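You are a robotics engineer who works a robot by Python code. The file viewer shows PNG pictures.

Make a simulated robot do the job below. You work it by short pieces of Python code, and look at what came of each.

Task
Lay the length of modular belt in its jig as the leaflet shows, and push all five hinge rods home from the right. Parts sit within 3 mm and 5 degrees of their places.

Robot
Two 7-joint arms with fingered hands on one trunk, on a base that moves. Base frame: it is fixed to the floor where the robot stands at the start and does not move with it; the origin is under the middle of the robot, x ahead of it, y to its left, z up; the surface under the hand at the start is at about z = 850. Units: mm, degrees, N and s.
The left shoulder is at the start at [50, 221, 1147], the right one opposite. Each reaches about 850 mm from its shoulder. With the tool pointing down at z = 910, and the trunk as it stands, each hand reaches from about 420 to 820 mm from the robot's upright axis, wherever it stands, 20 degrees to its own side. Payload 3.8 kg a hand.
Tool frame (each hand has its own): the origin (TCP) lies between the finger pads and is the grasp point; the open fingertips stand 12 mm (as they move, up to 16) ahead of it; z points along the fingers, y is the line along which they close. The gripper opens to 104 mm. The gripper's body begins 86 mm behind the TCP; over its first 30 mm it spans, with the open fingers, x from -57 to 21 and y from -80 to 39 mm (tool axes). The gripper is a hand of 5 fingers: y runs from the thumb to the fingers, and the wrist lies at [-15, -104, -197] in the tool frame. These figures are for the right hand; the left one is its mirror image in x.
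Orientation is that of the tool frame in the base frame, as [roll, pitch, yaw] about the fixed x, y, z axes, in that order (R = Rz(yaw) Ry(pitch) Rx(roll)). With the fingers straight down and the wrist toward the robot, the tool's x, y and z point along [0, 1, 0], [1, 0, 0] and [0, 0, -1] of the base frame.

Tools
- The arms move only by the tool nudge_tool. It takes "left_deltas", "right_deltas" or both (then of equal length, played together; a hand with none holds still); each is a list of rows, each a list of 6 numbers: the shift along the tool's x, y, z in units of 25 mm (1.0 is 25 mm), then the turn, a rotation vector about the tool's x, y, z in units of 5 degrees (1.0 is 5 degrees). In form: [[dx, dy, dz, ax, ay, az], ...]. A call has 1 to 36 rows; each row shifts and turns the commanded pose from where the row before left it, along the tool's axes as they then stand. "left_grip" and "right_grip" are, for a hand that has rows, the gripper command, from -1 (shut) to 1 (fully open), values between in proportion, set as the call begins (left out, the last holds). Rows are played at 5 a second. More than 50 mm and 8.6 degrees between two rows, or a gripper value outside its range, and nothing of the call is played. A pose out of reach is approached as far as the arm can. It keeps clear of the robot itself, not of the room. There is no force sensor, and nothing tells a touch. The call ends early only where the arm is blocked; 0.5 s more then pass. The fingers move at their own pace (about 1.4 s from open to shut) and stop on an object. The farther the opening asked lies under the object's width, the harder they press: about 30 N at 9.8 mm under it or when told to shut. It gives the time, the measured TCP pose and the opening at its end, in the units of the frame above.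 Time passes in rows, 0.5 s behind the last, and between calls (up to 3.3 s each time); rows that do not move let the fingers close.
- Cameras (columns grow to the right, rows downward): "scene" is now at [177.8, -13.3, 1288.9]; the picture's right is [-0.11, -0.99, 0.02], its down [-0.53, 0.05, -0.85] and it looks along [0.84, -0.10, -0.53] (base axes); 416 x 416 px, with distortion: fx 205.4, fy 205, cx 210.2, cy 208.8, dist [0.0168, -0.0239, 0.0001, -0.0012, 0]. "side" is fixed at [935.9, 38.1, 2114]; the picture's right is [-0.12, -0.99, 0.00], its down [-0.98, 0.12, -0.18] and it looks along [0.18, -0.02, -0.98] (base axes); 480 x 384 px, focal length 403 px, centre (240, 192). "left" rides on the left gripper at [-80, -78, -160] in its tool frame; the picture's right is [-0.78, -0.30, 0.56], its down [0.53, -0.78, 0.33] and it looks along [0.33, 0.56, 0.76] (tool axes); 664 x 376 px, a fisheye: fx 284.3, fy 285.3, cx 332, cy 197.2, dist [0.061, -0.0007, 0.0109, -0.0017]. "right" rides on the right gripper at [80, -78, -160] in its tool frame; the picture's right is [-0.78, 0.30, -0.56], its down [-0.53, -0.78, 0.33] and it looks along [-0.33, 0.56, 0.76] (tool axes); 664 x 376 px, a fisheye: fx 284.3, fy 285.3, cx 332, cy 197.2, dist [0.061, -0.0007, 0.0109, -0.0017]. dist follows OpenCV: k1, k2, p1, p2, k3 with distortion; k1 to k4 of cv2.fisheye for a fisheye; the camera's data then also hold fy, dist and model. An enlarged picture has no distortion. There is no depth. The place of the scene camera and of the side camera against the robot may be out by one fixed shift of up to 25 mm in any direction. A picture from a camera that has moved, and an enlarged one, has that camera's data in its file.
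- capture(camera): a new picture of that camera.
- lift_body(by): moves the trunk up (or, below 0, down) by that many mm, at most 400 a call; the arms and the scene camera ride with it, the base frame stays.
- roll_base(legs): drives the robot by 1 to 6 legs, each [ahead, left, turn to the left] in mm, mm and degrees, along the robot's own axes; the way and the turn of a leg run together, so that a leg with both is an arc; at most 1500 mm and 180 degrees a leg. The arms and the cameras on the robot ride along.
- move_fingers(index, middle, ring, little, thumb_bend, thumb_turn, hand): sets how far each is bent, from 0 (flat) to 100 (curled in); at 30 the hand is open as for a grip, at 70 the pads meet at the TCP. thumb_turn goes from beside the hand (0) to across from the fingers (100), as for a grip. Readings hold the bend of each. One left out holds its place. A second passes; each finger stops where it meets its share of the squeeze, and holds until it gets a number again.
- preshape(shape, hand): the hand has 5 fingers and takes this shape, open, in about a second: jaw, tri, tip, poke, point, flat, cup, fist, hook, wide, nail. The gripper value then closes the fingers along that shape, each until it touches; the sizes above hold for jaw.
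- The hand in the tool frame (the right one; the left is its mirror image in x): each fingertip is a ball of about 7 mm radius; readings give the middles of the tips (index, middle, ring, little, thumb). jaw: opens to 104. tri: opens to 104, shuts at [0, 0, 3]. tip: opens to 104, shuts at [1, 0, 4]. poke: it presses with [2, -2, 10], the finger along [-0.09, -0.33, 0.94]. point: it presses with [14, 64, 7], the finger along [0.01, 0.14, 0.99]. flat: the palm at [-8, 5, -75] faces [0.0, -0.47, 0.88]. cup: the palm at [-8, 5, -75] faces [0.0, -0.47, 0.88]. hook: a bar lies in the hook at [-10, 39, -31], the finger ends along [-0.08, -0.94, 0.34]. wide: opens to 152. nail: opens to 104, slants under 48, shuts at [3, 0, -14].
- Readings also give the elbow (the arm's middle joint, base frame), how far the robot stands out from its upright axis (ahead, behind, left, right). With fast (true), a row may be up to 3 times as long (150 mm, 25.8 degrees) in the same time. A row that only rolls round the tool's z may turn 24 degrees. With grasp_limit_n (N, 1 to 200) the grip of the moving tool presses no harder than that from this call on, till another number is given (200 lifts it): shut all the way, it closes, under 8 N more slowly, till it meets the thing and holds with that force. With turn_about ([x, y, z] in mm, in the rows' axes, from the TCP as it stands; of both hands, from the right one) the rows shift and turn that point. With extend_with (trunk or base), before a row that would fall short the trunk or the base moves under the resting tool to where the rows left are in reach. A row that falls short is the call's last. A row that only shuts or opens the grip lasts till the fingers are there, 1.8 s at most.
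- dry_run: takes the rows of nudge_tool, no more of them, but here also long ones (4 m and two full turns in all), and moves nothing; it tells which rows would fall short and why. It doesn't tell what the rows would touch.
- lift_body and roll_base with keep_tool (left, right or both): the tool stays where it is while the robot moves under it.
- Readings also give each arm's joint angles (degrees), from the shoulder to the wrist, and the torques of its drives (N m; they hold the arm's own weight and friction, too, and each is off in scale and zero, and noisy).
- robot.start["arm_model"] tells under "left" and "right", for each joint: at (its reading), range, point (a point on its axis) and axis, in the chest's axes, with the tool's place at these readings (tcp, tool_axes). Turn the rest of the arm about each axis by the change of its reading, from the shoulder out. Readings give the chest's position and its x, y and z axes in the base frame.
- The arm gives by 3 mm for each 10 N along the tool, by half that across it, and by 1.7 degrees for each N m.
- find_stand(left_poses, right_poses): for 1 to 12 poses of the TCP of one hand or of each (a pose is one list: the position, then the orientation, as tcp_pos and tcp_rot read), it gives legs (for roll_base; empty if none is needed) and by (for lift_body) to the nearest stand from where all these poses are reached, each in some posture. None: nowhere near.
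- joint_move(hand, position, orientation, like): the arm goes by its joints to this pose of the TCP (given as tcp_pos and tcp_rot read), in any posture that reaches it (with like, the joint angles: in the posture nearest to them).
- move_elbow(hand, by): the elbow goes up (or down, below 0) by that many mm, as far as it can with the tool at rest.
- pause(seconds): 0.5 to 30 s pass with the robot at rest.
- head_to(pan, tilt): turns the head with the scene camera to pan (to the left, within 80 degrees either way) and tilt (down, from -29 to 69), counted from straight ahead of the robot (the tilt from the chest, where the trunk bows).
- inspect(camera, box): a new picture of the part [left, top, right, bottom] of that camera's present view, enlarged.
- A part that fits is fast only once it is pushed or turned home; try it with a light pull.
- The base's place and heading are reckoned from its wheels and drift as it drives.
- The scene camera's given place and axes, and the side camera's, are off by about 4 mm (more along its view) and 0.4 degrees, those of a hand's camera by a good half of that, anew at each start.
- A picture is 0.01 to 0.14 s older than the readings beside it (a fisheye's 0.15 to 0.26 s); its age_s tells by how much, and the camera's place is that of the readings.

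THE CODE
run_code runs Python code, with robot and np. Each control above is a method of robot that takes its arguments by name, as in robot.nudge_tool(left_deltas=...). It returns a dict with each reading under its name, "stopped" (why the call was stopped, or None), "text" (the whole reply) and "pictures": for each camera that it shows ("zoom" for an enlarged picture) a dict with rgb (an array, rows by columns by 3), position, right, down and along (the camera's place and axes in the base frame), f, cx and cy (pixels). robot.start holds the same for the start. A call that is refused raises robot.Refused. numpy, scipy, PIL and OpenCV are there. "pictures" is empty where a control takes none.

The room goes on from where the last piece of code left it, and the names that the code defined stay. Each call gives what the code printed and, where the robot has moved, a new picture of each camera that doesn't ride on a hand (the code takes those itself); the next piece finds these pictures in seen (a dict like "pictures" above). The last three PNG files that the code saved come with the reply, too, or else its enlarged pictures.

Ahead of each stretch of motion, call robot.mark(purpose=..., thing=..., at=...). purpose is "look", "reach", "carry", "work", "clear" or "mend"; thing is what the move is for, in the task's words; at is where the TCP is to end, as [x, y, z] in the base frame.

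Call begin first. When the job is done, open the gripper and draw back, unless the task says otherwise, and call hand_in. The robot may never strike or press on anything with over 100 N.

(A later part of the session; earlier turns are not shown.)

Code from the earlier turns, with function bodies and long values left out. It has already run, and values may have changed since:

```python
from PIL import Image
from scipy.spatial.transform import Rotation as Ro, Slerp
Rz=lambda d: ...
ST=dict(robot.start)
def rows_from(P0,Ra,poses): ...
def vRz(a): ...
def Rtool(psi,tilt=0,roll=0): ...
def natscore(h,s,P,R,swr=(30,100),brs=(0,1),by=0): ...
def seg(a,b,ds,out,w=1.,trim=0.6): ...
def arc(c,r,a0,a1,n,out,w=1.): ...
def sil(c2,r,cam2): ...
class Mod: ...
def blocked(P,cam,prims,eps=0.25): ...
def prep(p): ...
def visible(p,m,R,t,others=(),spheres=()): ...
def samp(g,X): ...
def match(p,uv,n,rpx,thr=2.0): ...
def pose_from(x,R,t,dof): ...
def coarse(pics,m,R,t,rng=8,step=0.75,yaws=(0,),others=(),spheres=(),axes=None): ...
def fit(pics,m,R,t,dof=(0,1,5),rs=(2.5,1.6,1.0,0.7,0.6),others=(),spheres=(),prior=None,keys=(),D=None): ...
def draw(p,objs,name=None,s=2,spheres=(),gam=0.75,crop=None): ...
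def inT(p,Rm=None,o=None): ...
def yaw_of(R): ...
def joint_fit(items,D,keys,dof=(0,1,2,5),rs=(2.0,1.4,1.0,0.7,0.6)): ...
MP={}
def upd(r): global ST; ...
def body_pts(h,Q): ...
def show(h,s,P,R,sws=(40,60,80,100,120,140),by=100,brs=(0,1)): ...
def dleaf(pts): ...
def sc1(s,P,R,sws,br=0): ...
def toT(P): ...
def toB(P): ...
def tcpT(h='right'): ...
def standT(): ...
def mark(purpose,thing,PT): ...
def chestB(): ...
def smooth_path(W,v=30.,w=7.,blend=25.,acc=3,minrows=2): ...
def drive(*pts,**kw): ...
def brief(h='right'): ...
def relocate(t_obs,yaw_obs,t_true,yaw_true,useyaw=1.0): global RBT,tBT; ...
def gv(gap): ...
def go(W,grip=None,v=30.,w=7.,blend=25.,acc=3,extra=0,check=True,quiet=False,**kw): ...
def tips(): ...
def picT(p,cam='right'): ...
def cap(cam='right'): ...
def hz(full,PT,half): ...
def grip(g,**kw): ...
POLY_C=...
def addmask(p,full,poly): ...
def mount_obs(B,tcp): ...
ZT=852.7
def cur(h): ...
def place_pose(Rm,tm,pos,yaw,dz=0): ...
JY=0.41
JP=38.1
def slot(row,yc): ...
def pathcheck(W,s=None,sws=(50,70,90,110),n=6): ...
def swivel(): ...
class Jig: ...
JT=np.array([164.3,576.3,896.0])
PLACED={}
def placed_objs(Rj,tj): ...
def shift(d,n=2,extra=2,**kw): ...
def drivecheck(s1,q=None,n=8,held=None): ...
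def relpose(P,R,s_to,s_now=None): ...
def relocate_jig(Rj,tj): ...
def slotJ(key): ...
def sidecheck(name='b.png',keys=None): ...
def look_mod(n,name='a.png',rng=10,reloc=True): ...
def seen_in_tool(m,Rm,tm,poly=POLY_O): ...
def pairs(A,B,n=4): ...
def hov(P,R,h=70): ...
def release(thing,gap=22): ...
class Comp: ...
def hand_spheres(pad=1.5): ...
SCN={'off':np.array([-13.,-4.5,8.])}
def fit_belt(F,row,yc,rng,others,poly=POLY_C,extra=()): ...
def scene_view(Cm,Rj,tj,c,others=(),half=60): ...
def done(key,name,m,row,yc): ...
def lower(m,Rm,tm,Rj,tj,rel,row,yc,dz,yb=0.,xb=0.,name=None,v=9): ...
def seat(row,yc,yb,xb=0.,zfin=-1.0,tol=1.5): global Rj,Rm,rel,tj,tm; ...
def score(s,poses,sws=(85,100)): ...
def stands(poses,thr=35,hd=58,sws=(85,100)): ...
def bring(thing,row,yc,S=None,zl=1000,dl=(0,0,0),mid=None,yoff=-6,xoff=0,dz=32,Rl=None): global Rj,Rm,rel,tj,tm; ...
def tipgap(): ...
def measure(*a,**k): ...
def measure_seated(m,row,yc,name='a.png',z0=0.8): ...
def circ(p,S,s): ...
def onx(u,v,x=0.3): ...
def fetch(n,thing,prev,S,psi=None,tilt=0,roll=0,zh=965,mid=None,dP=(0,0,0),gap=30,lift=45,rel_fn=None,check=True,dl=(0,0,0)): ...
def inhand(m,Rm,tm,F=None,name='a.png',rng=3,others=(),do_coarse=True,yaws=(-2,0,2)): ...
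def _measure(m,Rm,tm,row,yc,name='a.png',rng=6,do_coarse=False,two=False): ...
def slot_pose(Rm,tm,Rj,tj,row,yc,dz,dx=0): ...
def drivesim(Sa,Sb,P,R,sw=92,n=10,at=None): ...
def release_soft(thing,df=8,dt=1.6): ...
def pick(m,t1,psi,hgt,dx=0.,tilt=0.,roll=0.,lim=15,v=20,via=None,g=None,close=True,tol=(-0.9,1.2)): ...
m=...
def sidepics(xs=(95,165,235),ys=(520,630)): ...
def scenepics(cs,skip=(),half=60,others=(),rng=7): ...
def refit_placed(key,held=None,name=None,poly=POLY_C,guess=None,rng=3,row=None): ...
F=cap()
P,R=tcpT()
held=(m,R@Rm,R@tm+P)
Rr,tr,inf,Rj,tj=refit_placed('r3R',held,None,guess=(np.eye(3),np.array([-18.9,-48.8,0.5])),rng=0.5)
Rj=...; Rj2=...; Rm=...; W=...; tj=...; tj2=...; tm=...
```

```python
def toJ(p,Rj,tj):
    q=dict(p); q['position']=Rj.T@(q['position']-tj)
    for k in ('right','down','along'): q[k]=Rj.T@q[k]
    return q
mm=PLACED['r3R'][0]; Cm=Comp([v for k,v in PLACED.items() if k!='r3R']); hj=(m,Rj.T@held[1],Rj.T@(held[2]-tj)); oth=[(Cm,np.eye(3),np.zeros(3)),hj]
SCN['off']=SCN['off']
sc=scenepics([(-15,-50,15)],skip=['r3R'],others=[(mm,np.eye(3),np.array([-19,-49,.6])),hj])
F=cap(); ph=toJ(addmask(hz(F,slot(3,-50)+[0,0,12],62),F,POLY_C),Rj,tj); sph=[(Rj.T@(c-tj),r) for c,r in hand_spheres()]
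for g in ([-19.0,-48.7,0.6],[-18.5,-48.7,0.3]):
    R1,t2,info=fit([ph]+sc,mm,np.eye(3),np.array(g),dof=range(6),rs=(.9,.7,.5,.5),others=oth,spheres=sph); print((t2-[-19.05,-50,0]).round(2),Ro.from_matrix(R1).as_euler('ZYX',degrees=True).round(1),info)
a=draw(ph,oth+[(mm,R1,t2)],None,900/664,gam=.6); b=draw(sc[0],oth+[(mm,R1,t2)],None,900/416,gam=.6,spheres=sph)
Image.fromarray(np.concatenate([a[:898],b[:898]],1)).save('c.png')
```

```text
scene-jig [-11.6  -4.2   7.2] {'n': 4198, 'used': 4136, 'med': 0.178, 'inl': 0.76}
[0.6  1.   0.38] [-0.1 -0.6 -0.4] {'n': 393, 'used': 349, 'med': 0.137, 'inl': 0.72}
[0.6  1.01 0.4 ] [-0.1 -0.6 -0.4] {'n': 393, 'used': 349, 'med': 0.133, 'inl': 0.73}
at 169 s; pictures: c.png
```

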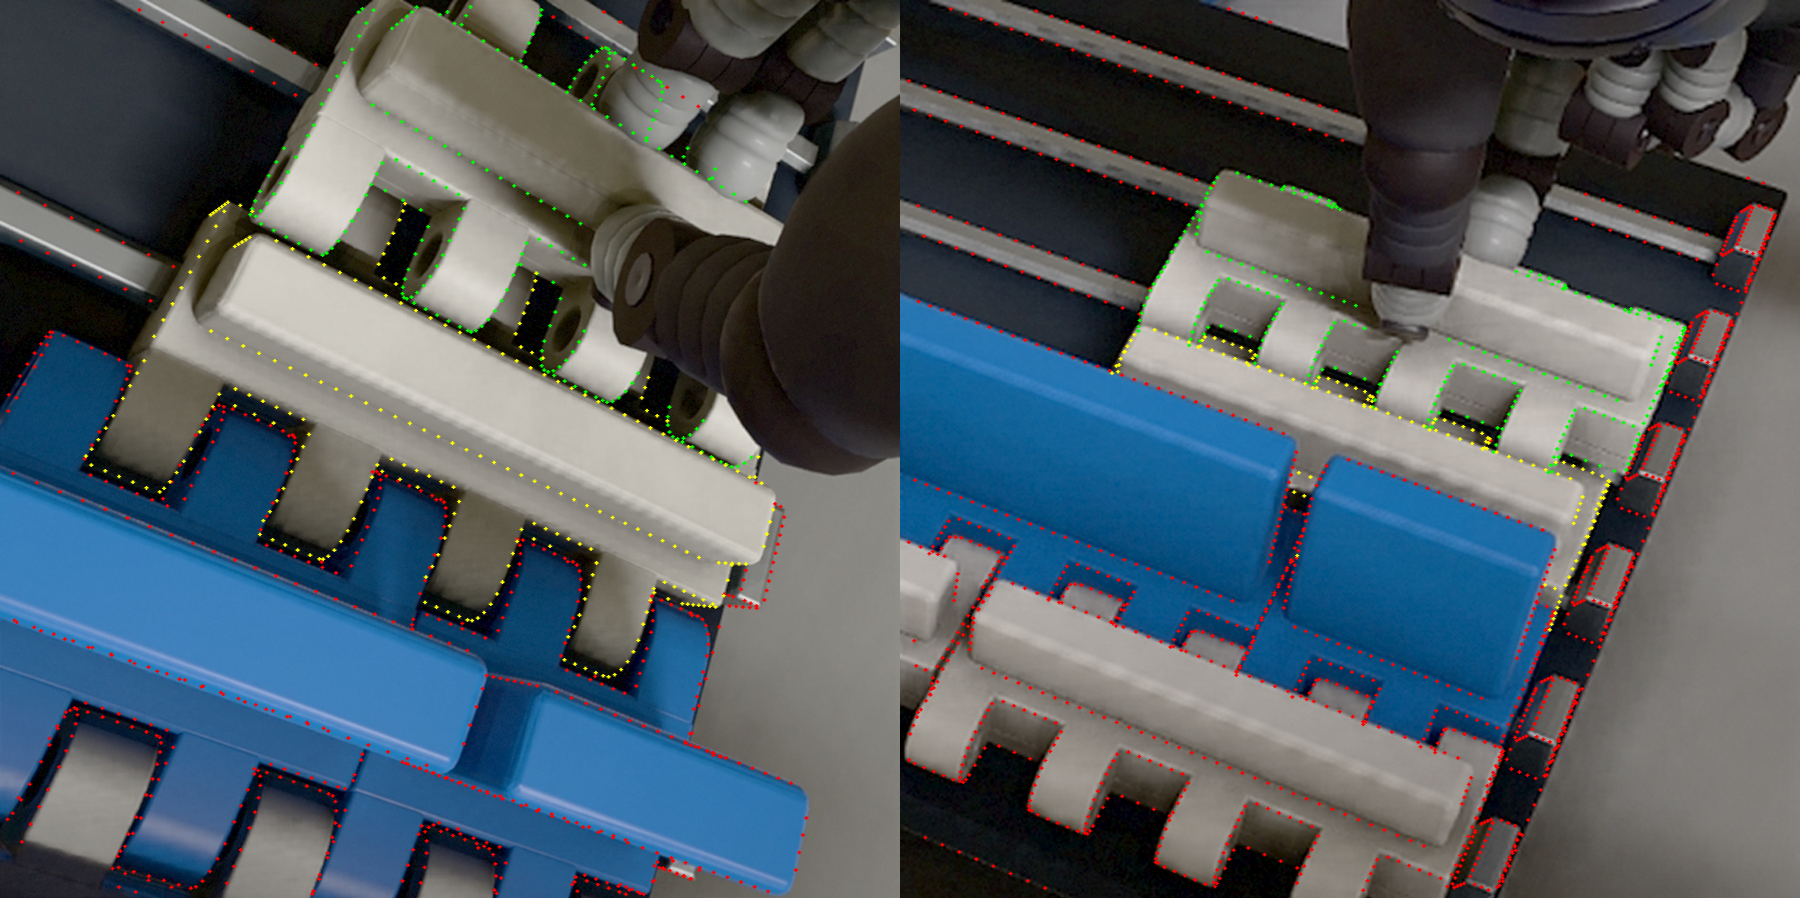

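```python
PLACED['r3R']=(mm,np.eye(3),np.array([-19.05+0.3,-48.9,0.6]))
relocate_jig(Rj,tj); Rj2=Rz(0.5*(JY-yaw_of(Rj)))@Rj; tj2=np.array([JT[0],JT[1],tj[2]])
W=[slot_pose(Rm,tm,Rj2,tj2,3,-42,23,41),slot_pose(Rm,tm,Rj2,tj2,3,51,24,39),slot_pose(Rm,tm,Rj2,tj2,3,52.4,17.5,12)]
mark('carry','long white module for row 3',slot_pose(Rm,tm,Rj2,tj2,3,50,0,0)[0])
go(W,v=22,blend=8,acc=2.5,extra=3)
Rm,tm,Rj,tj,rel=measure(m,Rm,tm,3,50,rng=4,two=True)
```

```text
t 171.2 tcpT [157.2 628.3 942.4] ypr [ 0.4 -1.   0.1] gap 6.7 q [70.4, 61.5, -81.0, 104.9, 39.8, -90.5, 103.5] elbT [  84.  290. 1189.]
in hand: t [ 0.68 -2.89 27.21] rot(world-ish ypr) [-0.08  1.47  0.23] {'n': 258, 'used': 247, 'med': 0.111, 'inl': 0.9}
  two views: moved [ 0.37 -0.25 -0.46] 0.78 {'n': 419, 'used': 415, 'med': 0.127, 'inl': 0.88}
jig [-1.   -0.33  0.23] [ 0.52  0.13 -0.18] {'n': 2832, 'used': 2644, 'med': 0.158, 'inl': 0.72} 
  module-slot [11.32  2.81 18.62] ypr [-0.09  0.22  0.21]
at 171 s; pictures: scene, side, a.png
```

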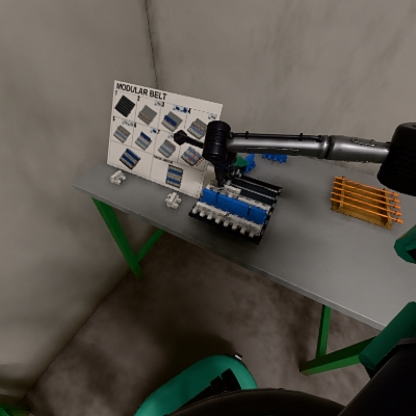

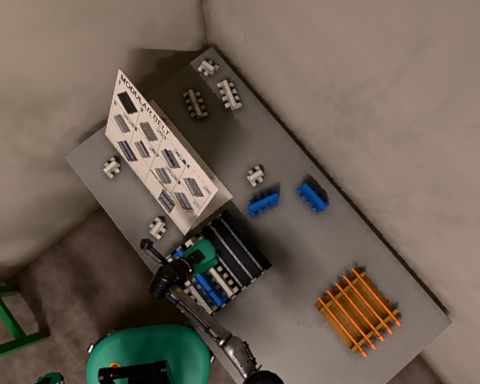

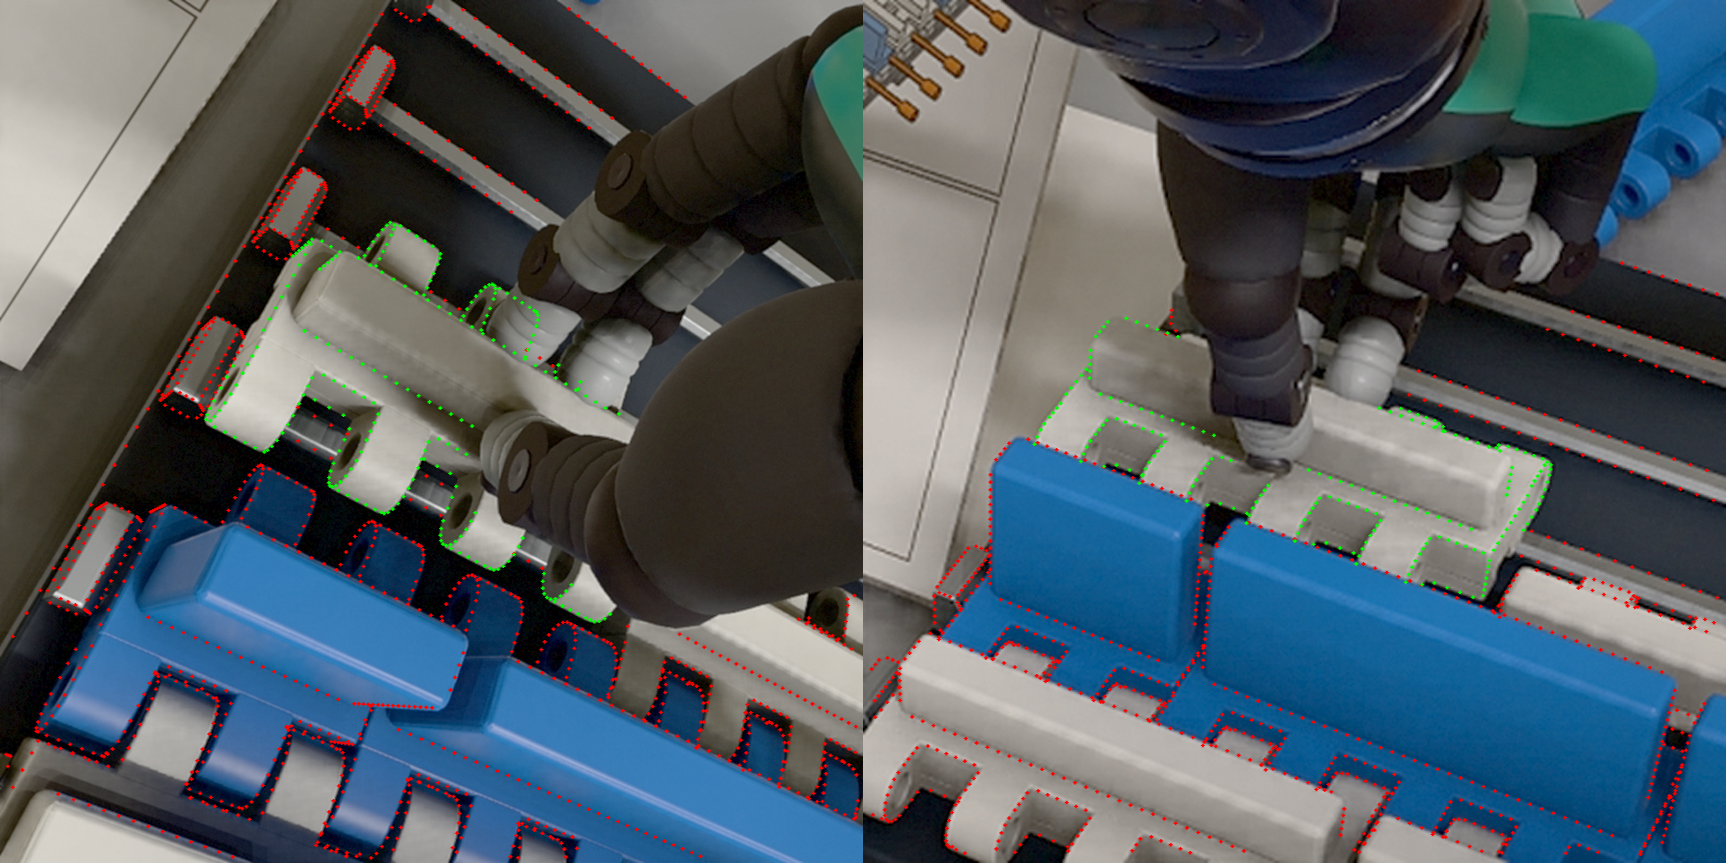

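```python
def slide(row,yc,pts,v=4.,name='a.png',blend=1.0):
    global Rm,tm,Rj,tj,rel
    relocate_jig(Rj,tj); Rj2=Rz(0.5*(JY-yaw_of(Rj)))@Rj; tj2=np.array([JT[0],JT[1],tj[2]])
    go([slot_pose(Rm,tm,Rj2,tj2,row,yc+dy,dz,dx) for dx,dy,dz in pts],v=v,blend=blend,acc=1.6,extra=3)
    Rm,tm,Rj,tj,rel=measure(m,Rm,tm,row,yc,name=name,rng=4,two=True)
PB=1.0
slide(3,50,[(11.5,2.0,11),(11,0.2,10),(0.5,0.2,6)],v=3.5)
```

```text
t 173.5 tcpT [147.5 625.6 930.1] ypr [0.7 0.1 0.3] gap 6.7 q [68.8, 61.6, -81.2, 106.0, 39.5, -89.8, 104.9] elbT [  87.  289. 1186.]
in hand: t [ 0.62 -2.7  27.62] rot(world-ish ypr) [-0.26  1.62  0.25] {'n': 193, 'used': 179, 'med': 0.101, 'inl': 0.81}
  two views: moved [ 0.18 -0.11 -0.21] 0.77 {'n': 218, 'used': 207, 'med': 0.093, 'inl': 0.84}
jig [0.24 0.05 0.06] [0.47 0.17 0.09] {'n': 2890, 'used': 2722, 'med': 0.135, 'inl': 0.75} 
  module-slot [-0.15  0.06  6.1 ] ypr [0.02 1.46 0.28]
at 174 s; pictures: scene, side, a.png
```

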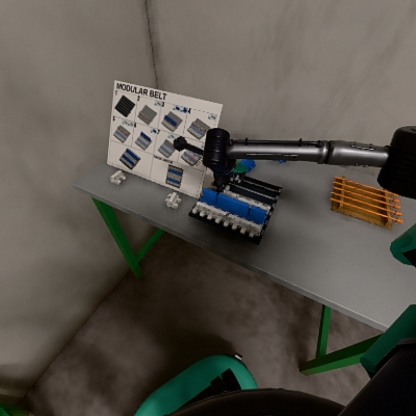

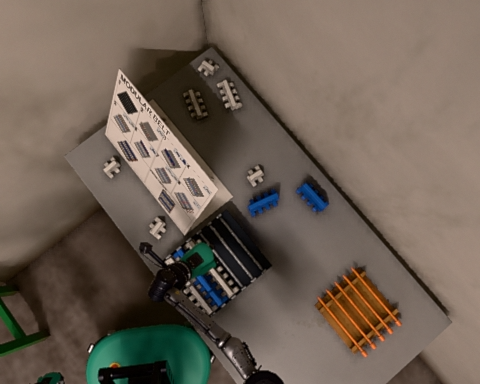

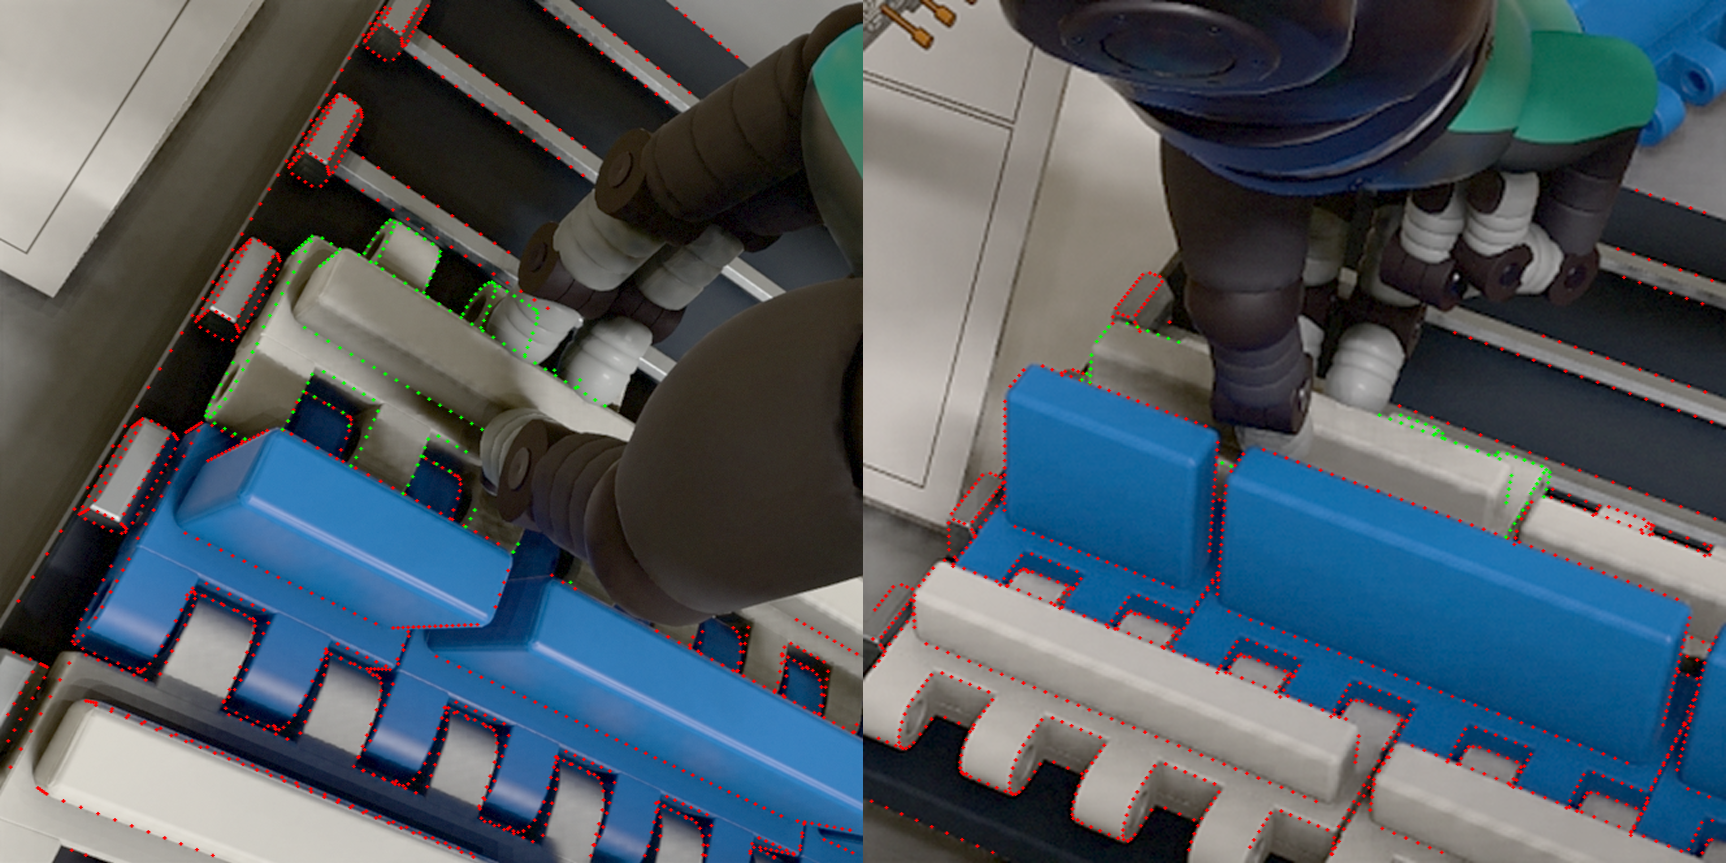

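```python
PB=0.7
slide(3,50,[(0.2,0.3,-0.3)],v=3.5)
print(ST['right_fingertips'],ST['right_bend'])
```

```text
t 175.0 tcpT [146.7 626.5 925.6] ypr [ 0.6 -0.8  0.1] gap 6.7 q [68.3, 60.9, -81.6, 105.4, 38.3, -89.8, 105.4] elbT [  82.  292. 1181.]
in hand: t [ 0.54 -2.58 27.01] rot(world-ish ypr) [-0.47  0.67 -0.12] {'n': 167, 'used': 152, 'med': 0.109, 'inl': 0.83}
  two views: moved [ 0.12 -0.09 -0.36] 0.76 {'n': 191, 'used': 184, 'med': 0.104, 'inl': 0.86}
jig [-0.42 -0.14  1.21] [0.36 0.06 0.1 ] {'n': 2852, 'used': 2636, 'med': 0.142, 'inl': 0.74} 
  module-slot [0.1  0.92 0.86] ypr [-0.28  0.02 -0.15]
[[9.5, 8.7, 3.9], [-8.7, 8.7, 3.6], [-24.0, -3.4, -65.4], [-37.4, -4.5, -70.5], [0.4, -13.2, 3.1]] [68.0, 69.0, 100.0, 100.0, 65.0, 100.0]
at 175 s; pictures: scene, side, a.png
```

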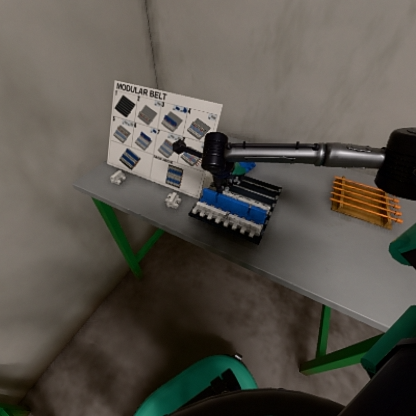

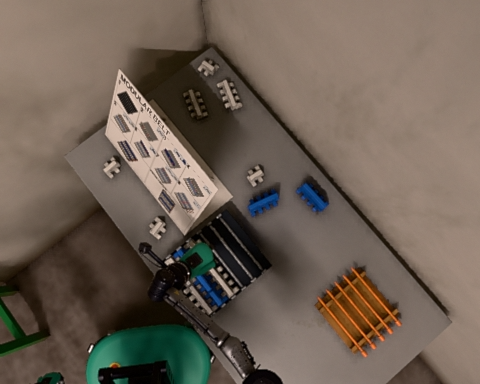

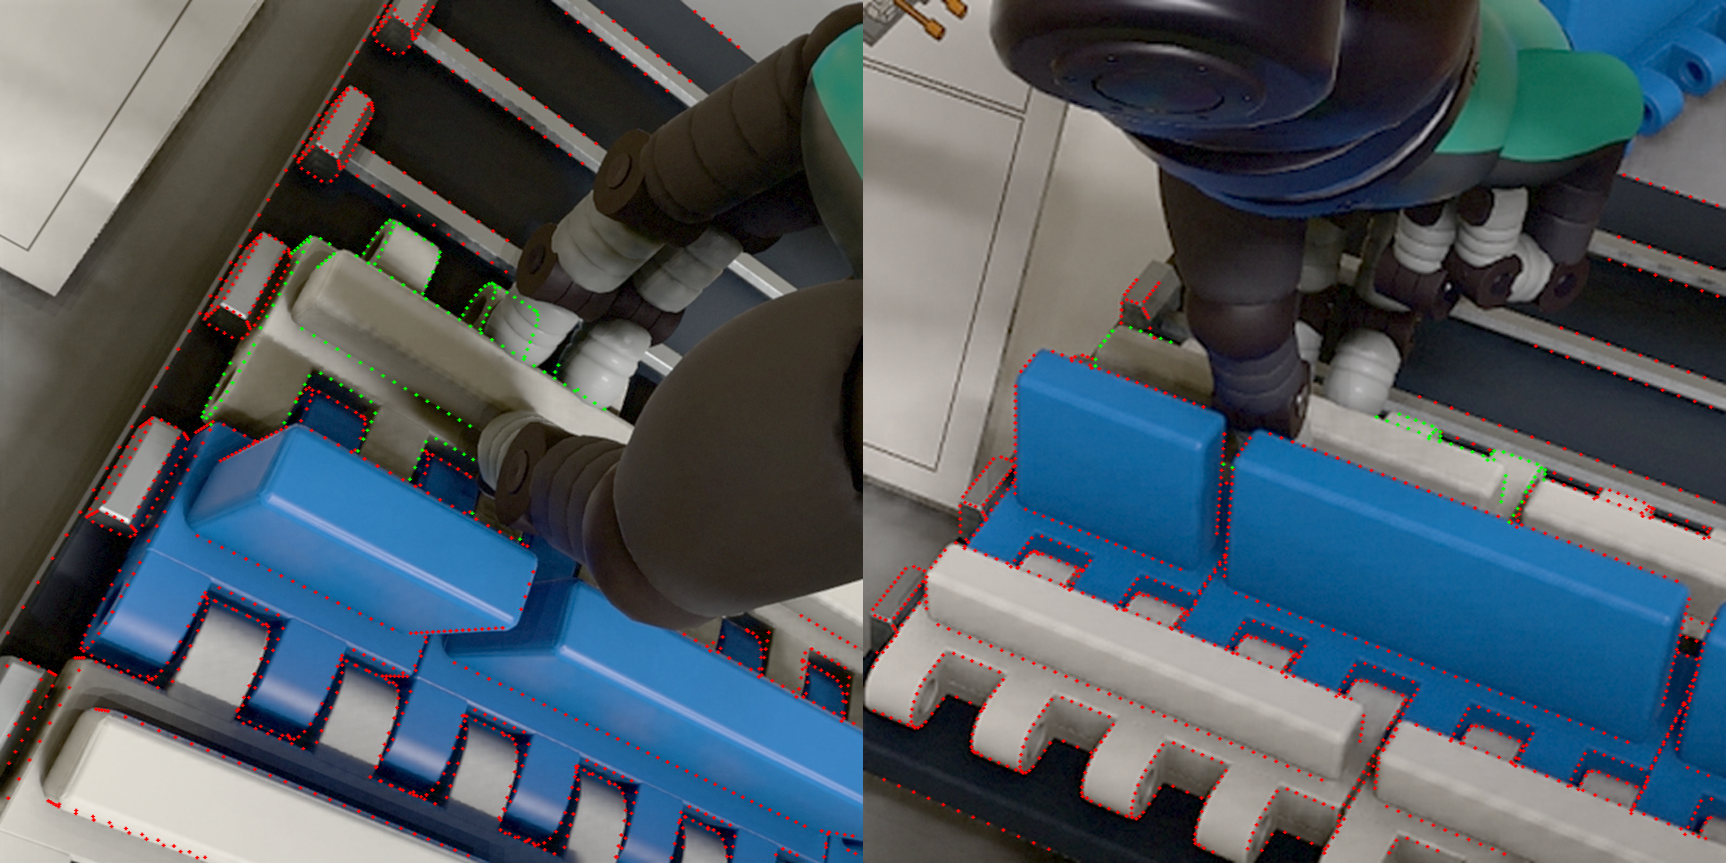

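```python
done('r3L','WL2',m,3,50); PB=0.
t,ps=MP['WS3']; psi=ps+180
print(standT(),round(score(standT(),hov([t[0],t[1],ZT+26],Rtool(psi,0),85))),round(score(standT(),hov(slot(4,75)+[0,0,26],Rtool(0,0),40))))
show('right',standT(),[t[0],t[1],ZT+26],Rtool(psi,0),brs=(0,)); show('right',standT(),slot(4,75)+[0,0,26],Rtool(0,0),brs=(0,))
release('long white module',gap=17)
Rr,tr,inf,Rj,tj=refit_placed('r3L',None,'a.png',rng=1)
```

```text
(np.float64(-400.32698701966933), np.float64(384.0184103683488), np.float64(58.25540699846884)) 36 31
   sw 40.0 br 0 [ 39.  29. -27.  72.  58. -66. -34.] jm 49 leaf 36 wall 419 self 150 [   4.  373. 1058.]
   sw 60.0 br 0 [ 48.  39. -47.  72.  72. -56. -28.] jm 59 leaf 36 wall 419 self 186 [  40.  361. 1098.]
   sw 80.0 br 0 [ 62.  45. -73.  72.  87. -45. -26.] jm 68 leaf 36 wall 419 self 210 [  65.  363. 1146.]
   sw 100.0 br 0 [  80.   46. -101.   72.  105.  -34.  -28.] jm 46 leaf 36 wall 419 self 218 [  76.  377. 1198.]
   sw 120.0 br 0 [  95.   40. -127.   72.  131.  -24.  -38.] jm 20 leaf 36 wall 419 self 212 [  73.  402. 1247.]
   sw 140.0 br 0 [ 106.   31. -149.   72.  173.  -19.  -66.] jm -9 leaf 36 wall 419 self 194 [  54.  435. 1286.]
   sw 40.0 br 0 [ 29.  33. -21.  95.   4. -98.  71.] jm 17 leaf 31 wall 404 self 158 [   2.  326. 1041.]
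   sw 60.0 br 0 [ 39.  47. -40.  95.  20. -95.  85.] jm 20 leaf 31 wall 404 self 206 [  48.  309. 1095.]
   sw 80.0 br 0 [ 60.  56. -69.  95.  35. -89.  97.] jm 26 leaf 31 wall 404 self 235 [  79.  310. 1160.]
   sw 100.0 br 0 [  88.   57. -105.   95.   48.  -79.  108.] jm 36 leaf 31 wall 404 self 241 [  92.  326. 1229.]
   sw 120.0 br 0 [ 110.   49. -135.   95.   60.  -68.  116.] jm 12 leaf 31 wall 404 self 227 [  84.  357. 1293.]
   sw 140.0 br 0 [ 121.   36. -156.   95.   71.  -56.  123.] jm -9 leaf 31 wall 404 self 195 [  58.  398. 1346.]
gap 17.4 [[8.7, 14.0, 3.5], [-7.6, 14.0, 4.3]] [1.3, -16.8, 2.3] [64.0, 65.0, 100.0, 100.0, 61.0, 100.0] t 176.5
r3L [0.12 0.96 1.02] [-0.2 -0.2 -0.2] {'n': 168, 'used': 164, 'med': 0.111, 'inl': 0.83} jig [-0.7 -0.4  1. ] 0.69
at 177 s; pictures: scene, side, a.png
```

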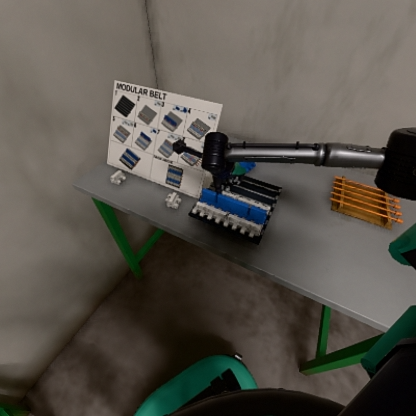

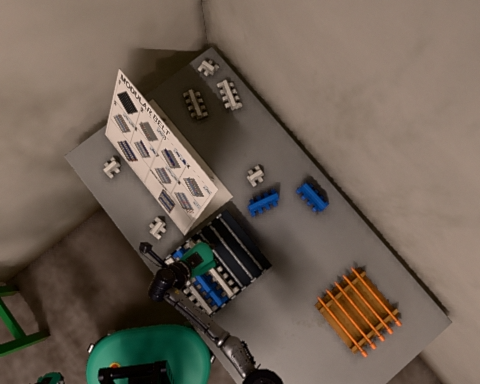

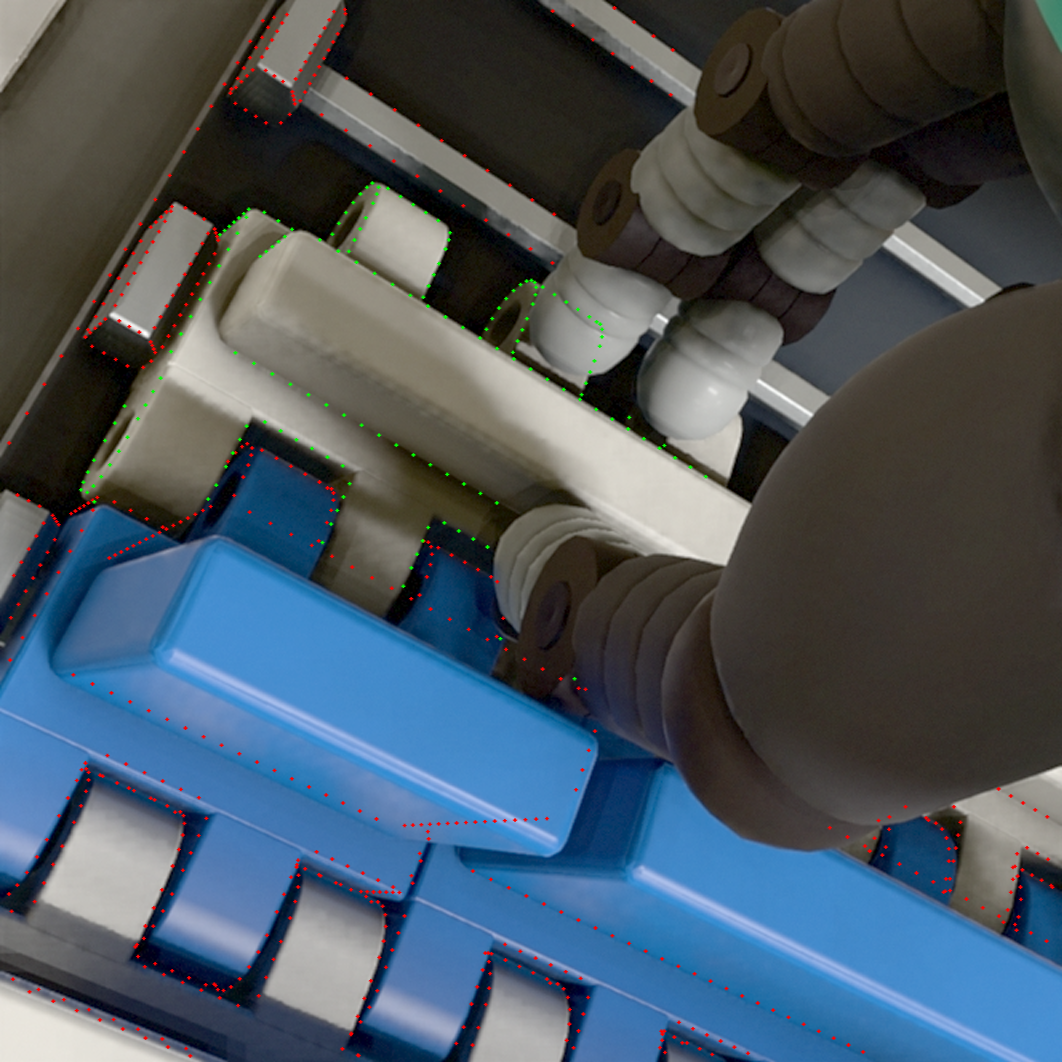

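```python
P,R=tcpT(); Rg=Rtool(psi,0)
W=[(P+[1,0,14],R),(P+[1,0,52],R),(np.array([95,665,985.]),Rtool(35,0)),(np.array([70,735,970.]),Rtool(80,0)),(np.array([t[0]-6,t[1]-3,940.]),Rg),(np.array([t[0],t[1],879.]),Rg)]
pathcheck(W,sws=(80,95,105),n=3)
```

```text
[148. 626. 951.] sw80 jm 20 lf 76 | sw95 jm 27 lf 76 | sw105 jm 28 lf 76 wall 439 [ 85.  63. -99. 108.  45. -88. 109.]
[148. 626. 963.] sw80 jm 19 lf 80 | sw95 jm 26 lf 80 | sw105 jm 28 lf 80 wall 439 [ 87.  63. -99. 109.  47. -89. 109.]
[148. 626. 976.] sw80 jm 18 lf 84 | sw95 jm 26 lf 84 | sw105 jm 27 lf 84 wall 439 [ 89.  63. -99. 109.  48. -89. 108.]
[131. 639. 979.] sw80 jm 23 lf 88 | sw95 jm 31 lf 88 | sw105 jm 26 lf 88 wall 452 [  90.   65. -100.  112.   47.  -84.  100.]
[113. 652. 982.] sw80 jm 29 lf 96 | sw95 jm 29 lf 96 | sw105 jm 25 lf 96 wall 458 [  91.   66. -101.  115.   46.  -78.   92.]
[ 95. 665. 985.] sw80 jm 28 lf 104 | sw95 jm 28 lf 104 | sw105 jm 24 lf 104 wall 458 [  92.   66. -101.  116.   47.  -72.   84.]
[ 87. 688. 980.] sw80 jm 31 lf 92 | sw95 jm 31 lf 92 | sw105 jm 25 lf 92 wall 458 [  91.   65. -100.  113.   49.  -62.   69.]
[ 78. 712. 975.] sw80 jm 36 lf 90 | sw95 jm 36 lf 90 | sw105 jm 27 lf 90 wall 458 [ 89.  64. -99. 108.  56. -52.  51.]
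[ 70. 735. 970.] sw80 jm 43 lf 95 | sw95 jm 43 lf 95 | sw105 jm 30 lf 95 wall 459 [ 88.  60. -98. 101.  68. -45.  29.]
[ 75. 748. 960.] sw80 jm 49 lf 87 | sw95 jm 49 lf 87 | sw105 jm 32 lf 87 wall 454 [ 86.  58. -97.  95.  77. -41.  14.]
[ 79. 761. 950.] sw80 jm 56 lf 79 | sw95 jm 51 lf 79 | sw105 jm 34 lf 79 wall 440 [ 85.  54. -96.  88.  87. -40.  -3.]
[ 84. 774. 940.] sw80 jm 64 lf 72 | sw95 jm 51 lf 72 | sw105 jm 36 lf 72 wall 422 [ 83.  50. -96.  80.  98. -41. -20.]
[ 86. 775. 920.] sw80 jm 66 lf 60 | sw95 jm 52 lf 60 | sw105 jm 37 lf 60 wall 421 [ 81.  49. -95.  78.  99. -39. -22.]
[ 88. 776. 899.] sw80 jm 69 lf 48 | sw95 jm 53 lf 48 | sw105 jm 38 lf 48 wall 420 [ 78.  48. -94.  75.  99. -38. -24.]
[ 90. 777. 879.] sw80 jm 68 lf 37 | sw95 jm 53 lf 37 | sw105 jm 39 lf 37 wall 419 [ 76.  46. -94.  72. 100. -36. -27.]
at 177 s; pictures: none, as the robot has not moved
```

```python
def go2(pre,W,grip=None,v=30.,w=7.,blend=25.,acc=3,extra=0,**kw):
    "pre: list of offsets (T frame) played first, one per row; then the smooth path W"
    P0,Ra=tcpT(); ps=[(P0+np.array(d,float),Ra) for d in pre]
    ps+=smooth_path([ps[-1]]+[(np.array(p,float),r) for p,r in W],v,w,blend,acc)
    rows=rows_from(P0,Ra,ps)+[[0.]*6]*extra; assert len(rows)<=36,len(rows)
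    tx=robot.dry_run(right_deltas=rows)['text'].split('\n')[0]; assert 'every row' in tx,tx
    if grip is not None: kw['right_grip']=grip
    r=upd(robot.nudge_tool(right_deltas=rows,**kw)); brief(); return r
mark('reach','short white module for row 4',[t[0],t[1],880])
go2([(0.3,0,2),(0.7,0,6),(1,0,12)],W[1:5],v=35,w=8,blend=18,acc=2,extra=2)
sidecheck()
m,t1,y1,info=look_mod('WS3')
```

```text
t 180.9 tcpT [ 83.9 772.1 939.7] ypr [102.1   0.2  -0. ] gap 16.5 q [73.4, 48.8, -80.1, 78.8, 90.1, -47.5, -19.7] elbT [  79.  353. 1182.]
r1L dx -0.46 dy -0.05 yaw 0.04 0.44
r1R dx -0.36 dy -0.53 yaw 0.01 0.43
r2L dx -0.52 dy 0.95 yaw -1.03 0.4
r2M dx -0.36 dy -0.12 yaw 0.09 0.45
r2R dx -0.39 dy 0.24 yaw 0.08 0.45
r3R dx 0.24 dy 0.21 yaw 0.00 0.68
r3L dx 0.42 dy 1.07 yaw -0.04 0.65
WS3 offset [-0.33 -1.86  0.07] yaw -0.09 {'n': 212, 'used': 206, 'med': 0.076, 'inl': 0.94}
at 181 s; pictures: scene, side, b.png, a.png
```

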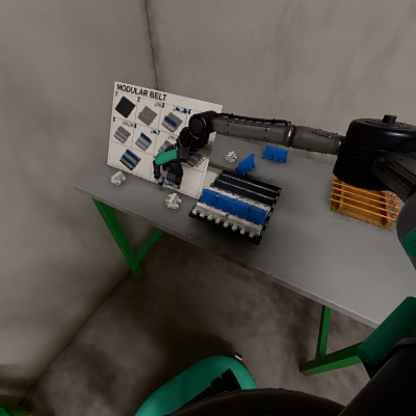

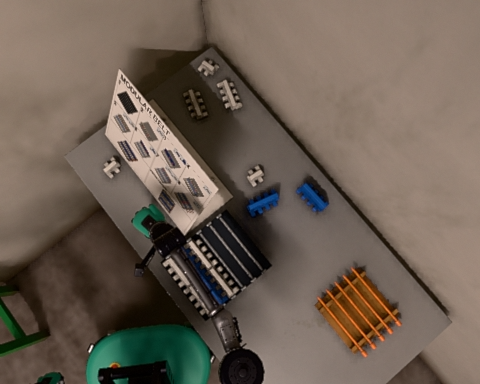

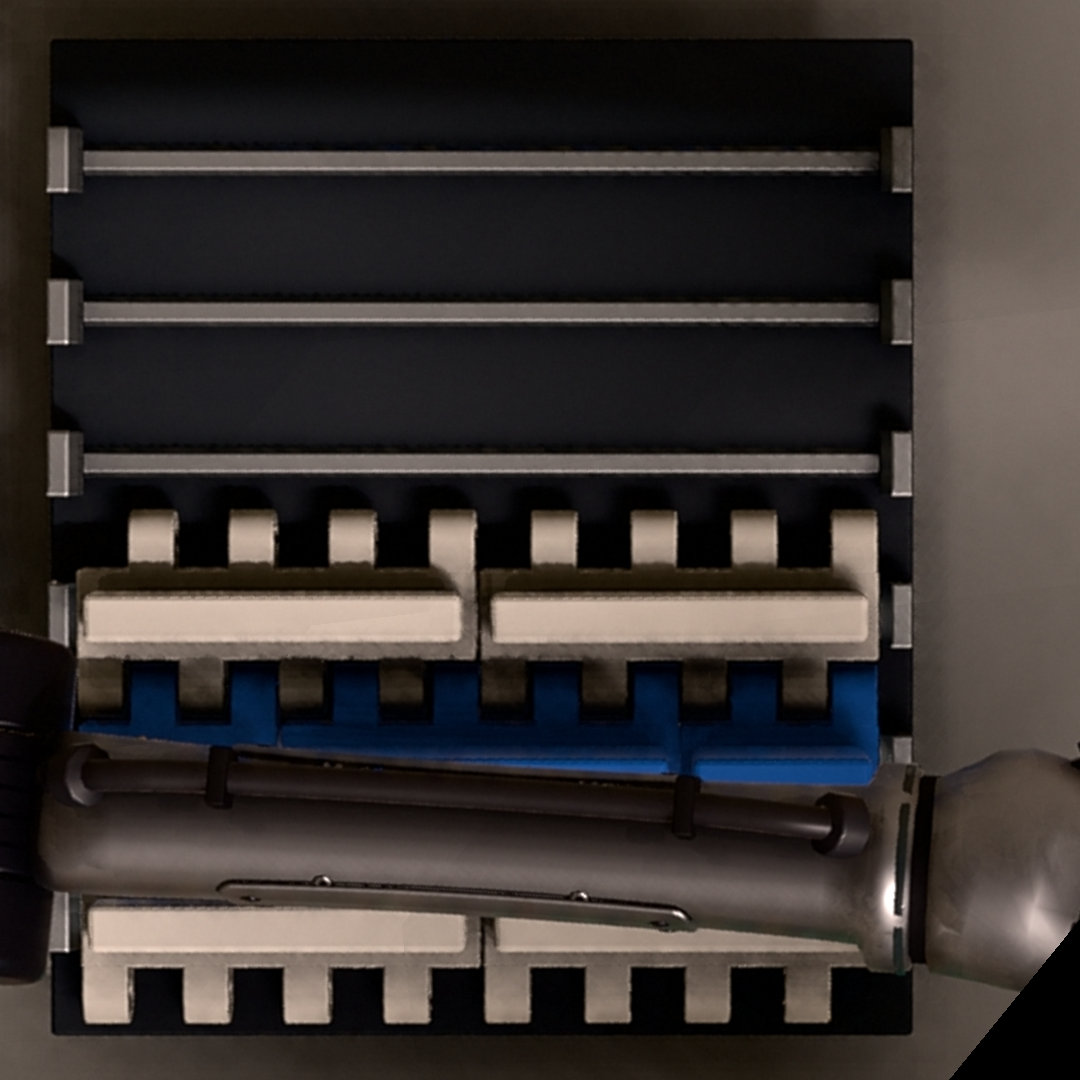

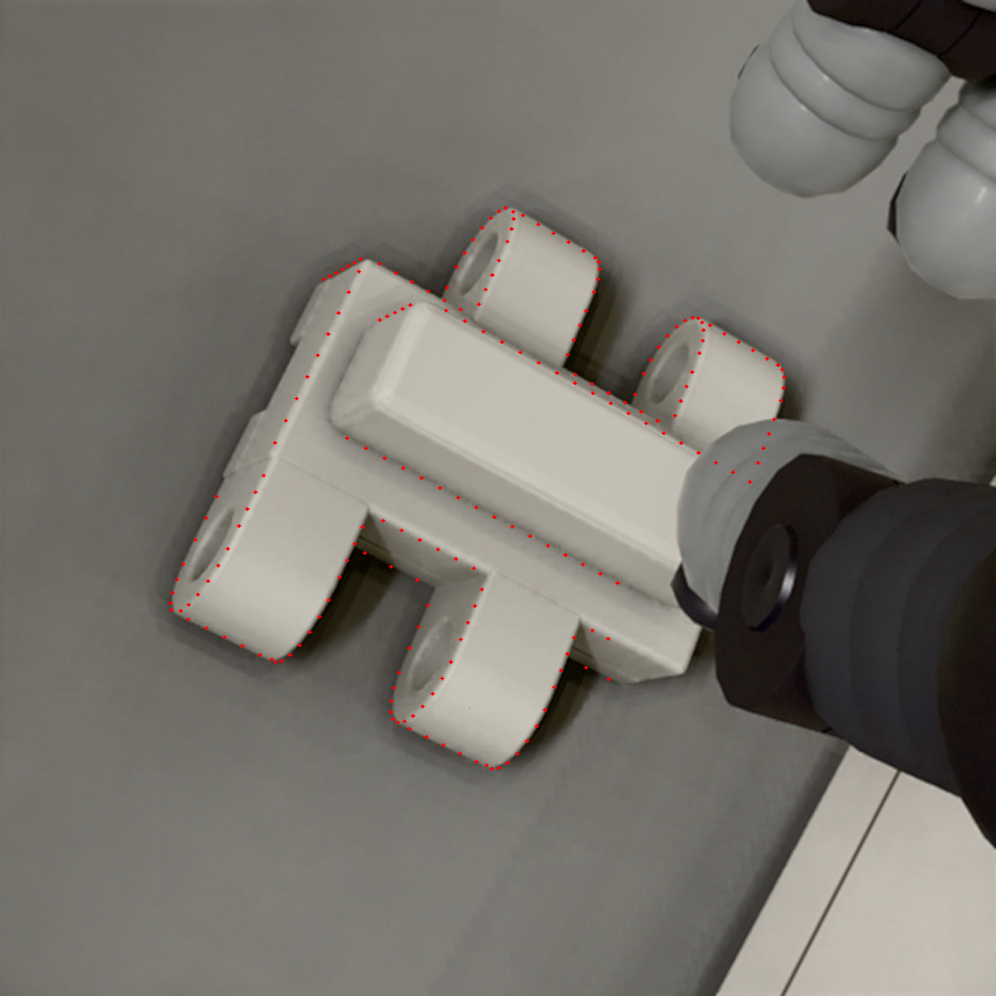

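```python
def scenecheck(keys,name='b.png',side=True,dof=range(6)):
    cs=[PLACED[k][2]+[0,0,20] for k in keys]; sc=scenepics(cs); sp=sidepics() if side else []; ims=[]
    for k,q in zip(keys,sc):
        mm,Rr,tr=PLACED[k]; oth=[(Comp([v for kk,v in PLACED.items() if kk!=k]),np.eye(3),np.zeros(3))]
        R1,t2,info=fit([q]+sp,mm,Rr,tr,dof=dof,rs=(1.8,1.2,.8,.6,.5),others=oth,prior=(.1,.1,.1,.05,.05,.05))
        print(k,(t2-[(int(k[1])-3.5)*JP,round(tr[1]/25)*25,0]).round(2),Ro.from_matrix(R1).as_euler('ZYX',degrees=True).round(1),info['inl'])
        ims.append(draw(q,oth+[(mm,R1,t2)],None,2 if len(keys)<3 else 1.4,gam=.6))
    if name:
        h=min(i.shape[0] for i in ims); Image.fromarray(np.concatenate([i[:h] for i in ims],1)).save(name)
scenecheck(['r2L','r2M'],side=False)
psi=y1+180
Rm,tm=pick(m,t1,psi,26.3,g=gv(28),v=18)
Rm,tm,p=inhand(m,Rm,tm)
```

```text
scene-jig [-11.7  -2.    7.8] {'n': 6276, 'used': 6177, 'med': 0.189, 'inl': 0.72}
r2L [ 2.18  1.62 -1.48] [-0.  -0.6  0.2] 0.95
r2M [ 0.2  -0.51  0.84] [-0.3 -1.1 -0.3] 0.93
t 182.7 tcpT [ 91.4 777.4 877.6] ypr [102.1   0.2   0. ] gap 26.3 q [67.5, 44.7, -79.6, 71.0, 91.0, -42.7, -26.0] elbT [  67.  368. 1157.]
grasp error (across, along, up) [-0.9 -0.5  0.8] kinematic -1.4 yaw -0.1 {'n': 150, 'used': 149, 'med': 0.085, 'inl': 0.97}
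t 183.4 tcpT [ 90.5 779.6 879.9] ypr [102.1   0.2   0.1] gap 26.3 q [67.6, 44.5, -79.6, 71.0, 90.9, -42.8, -25.9] elbT [  67.  367. 1159.]
gap 5.2 [[9.1, 7.9, 5.5], [-9.0, 9.7, 4.7]] [-1.0, -12.9, 3.5] [68.0, 68.0, 96.0, 98.0, 66.0, 100.0] t 184.7
in hand: t [-0.23 -3.41 28.59] rot(world-ish ypr) [ 3.55 -0.24 -0.39] {'n': 164, 'used': 154, 'med': 0.084, 'inl': 0.91}
at 185 s; pictures: scene, side, b.png, a.png
```

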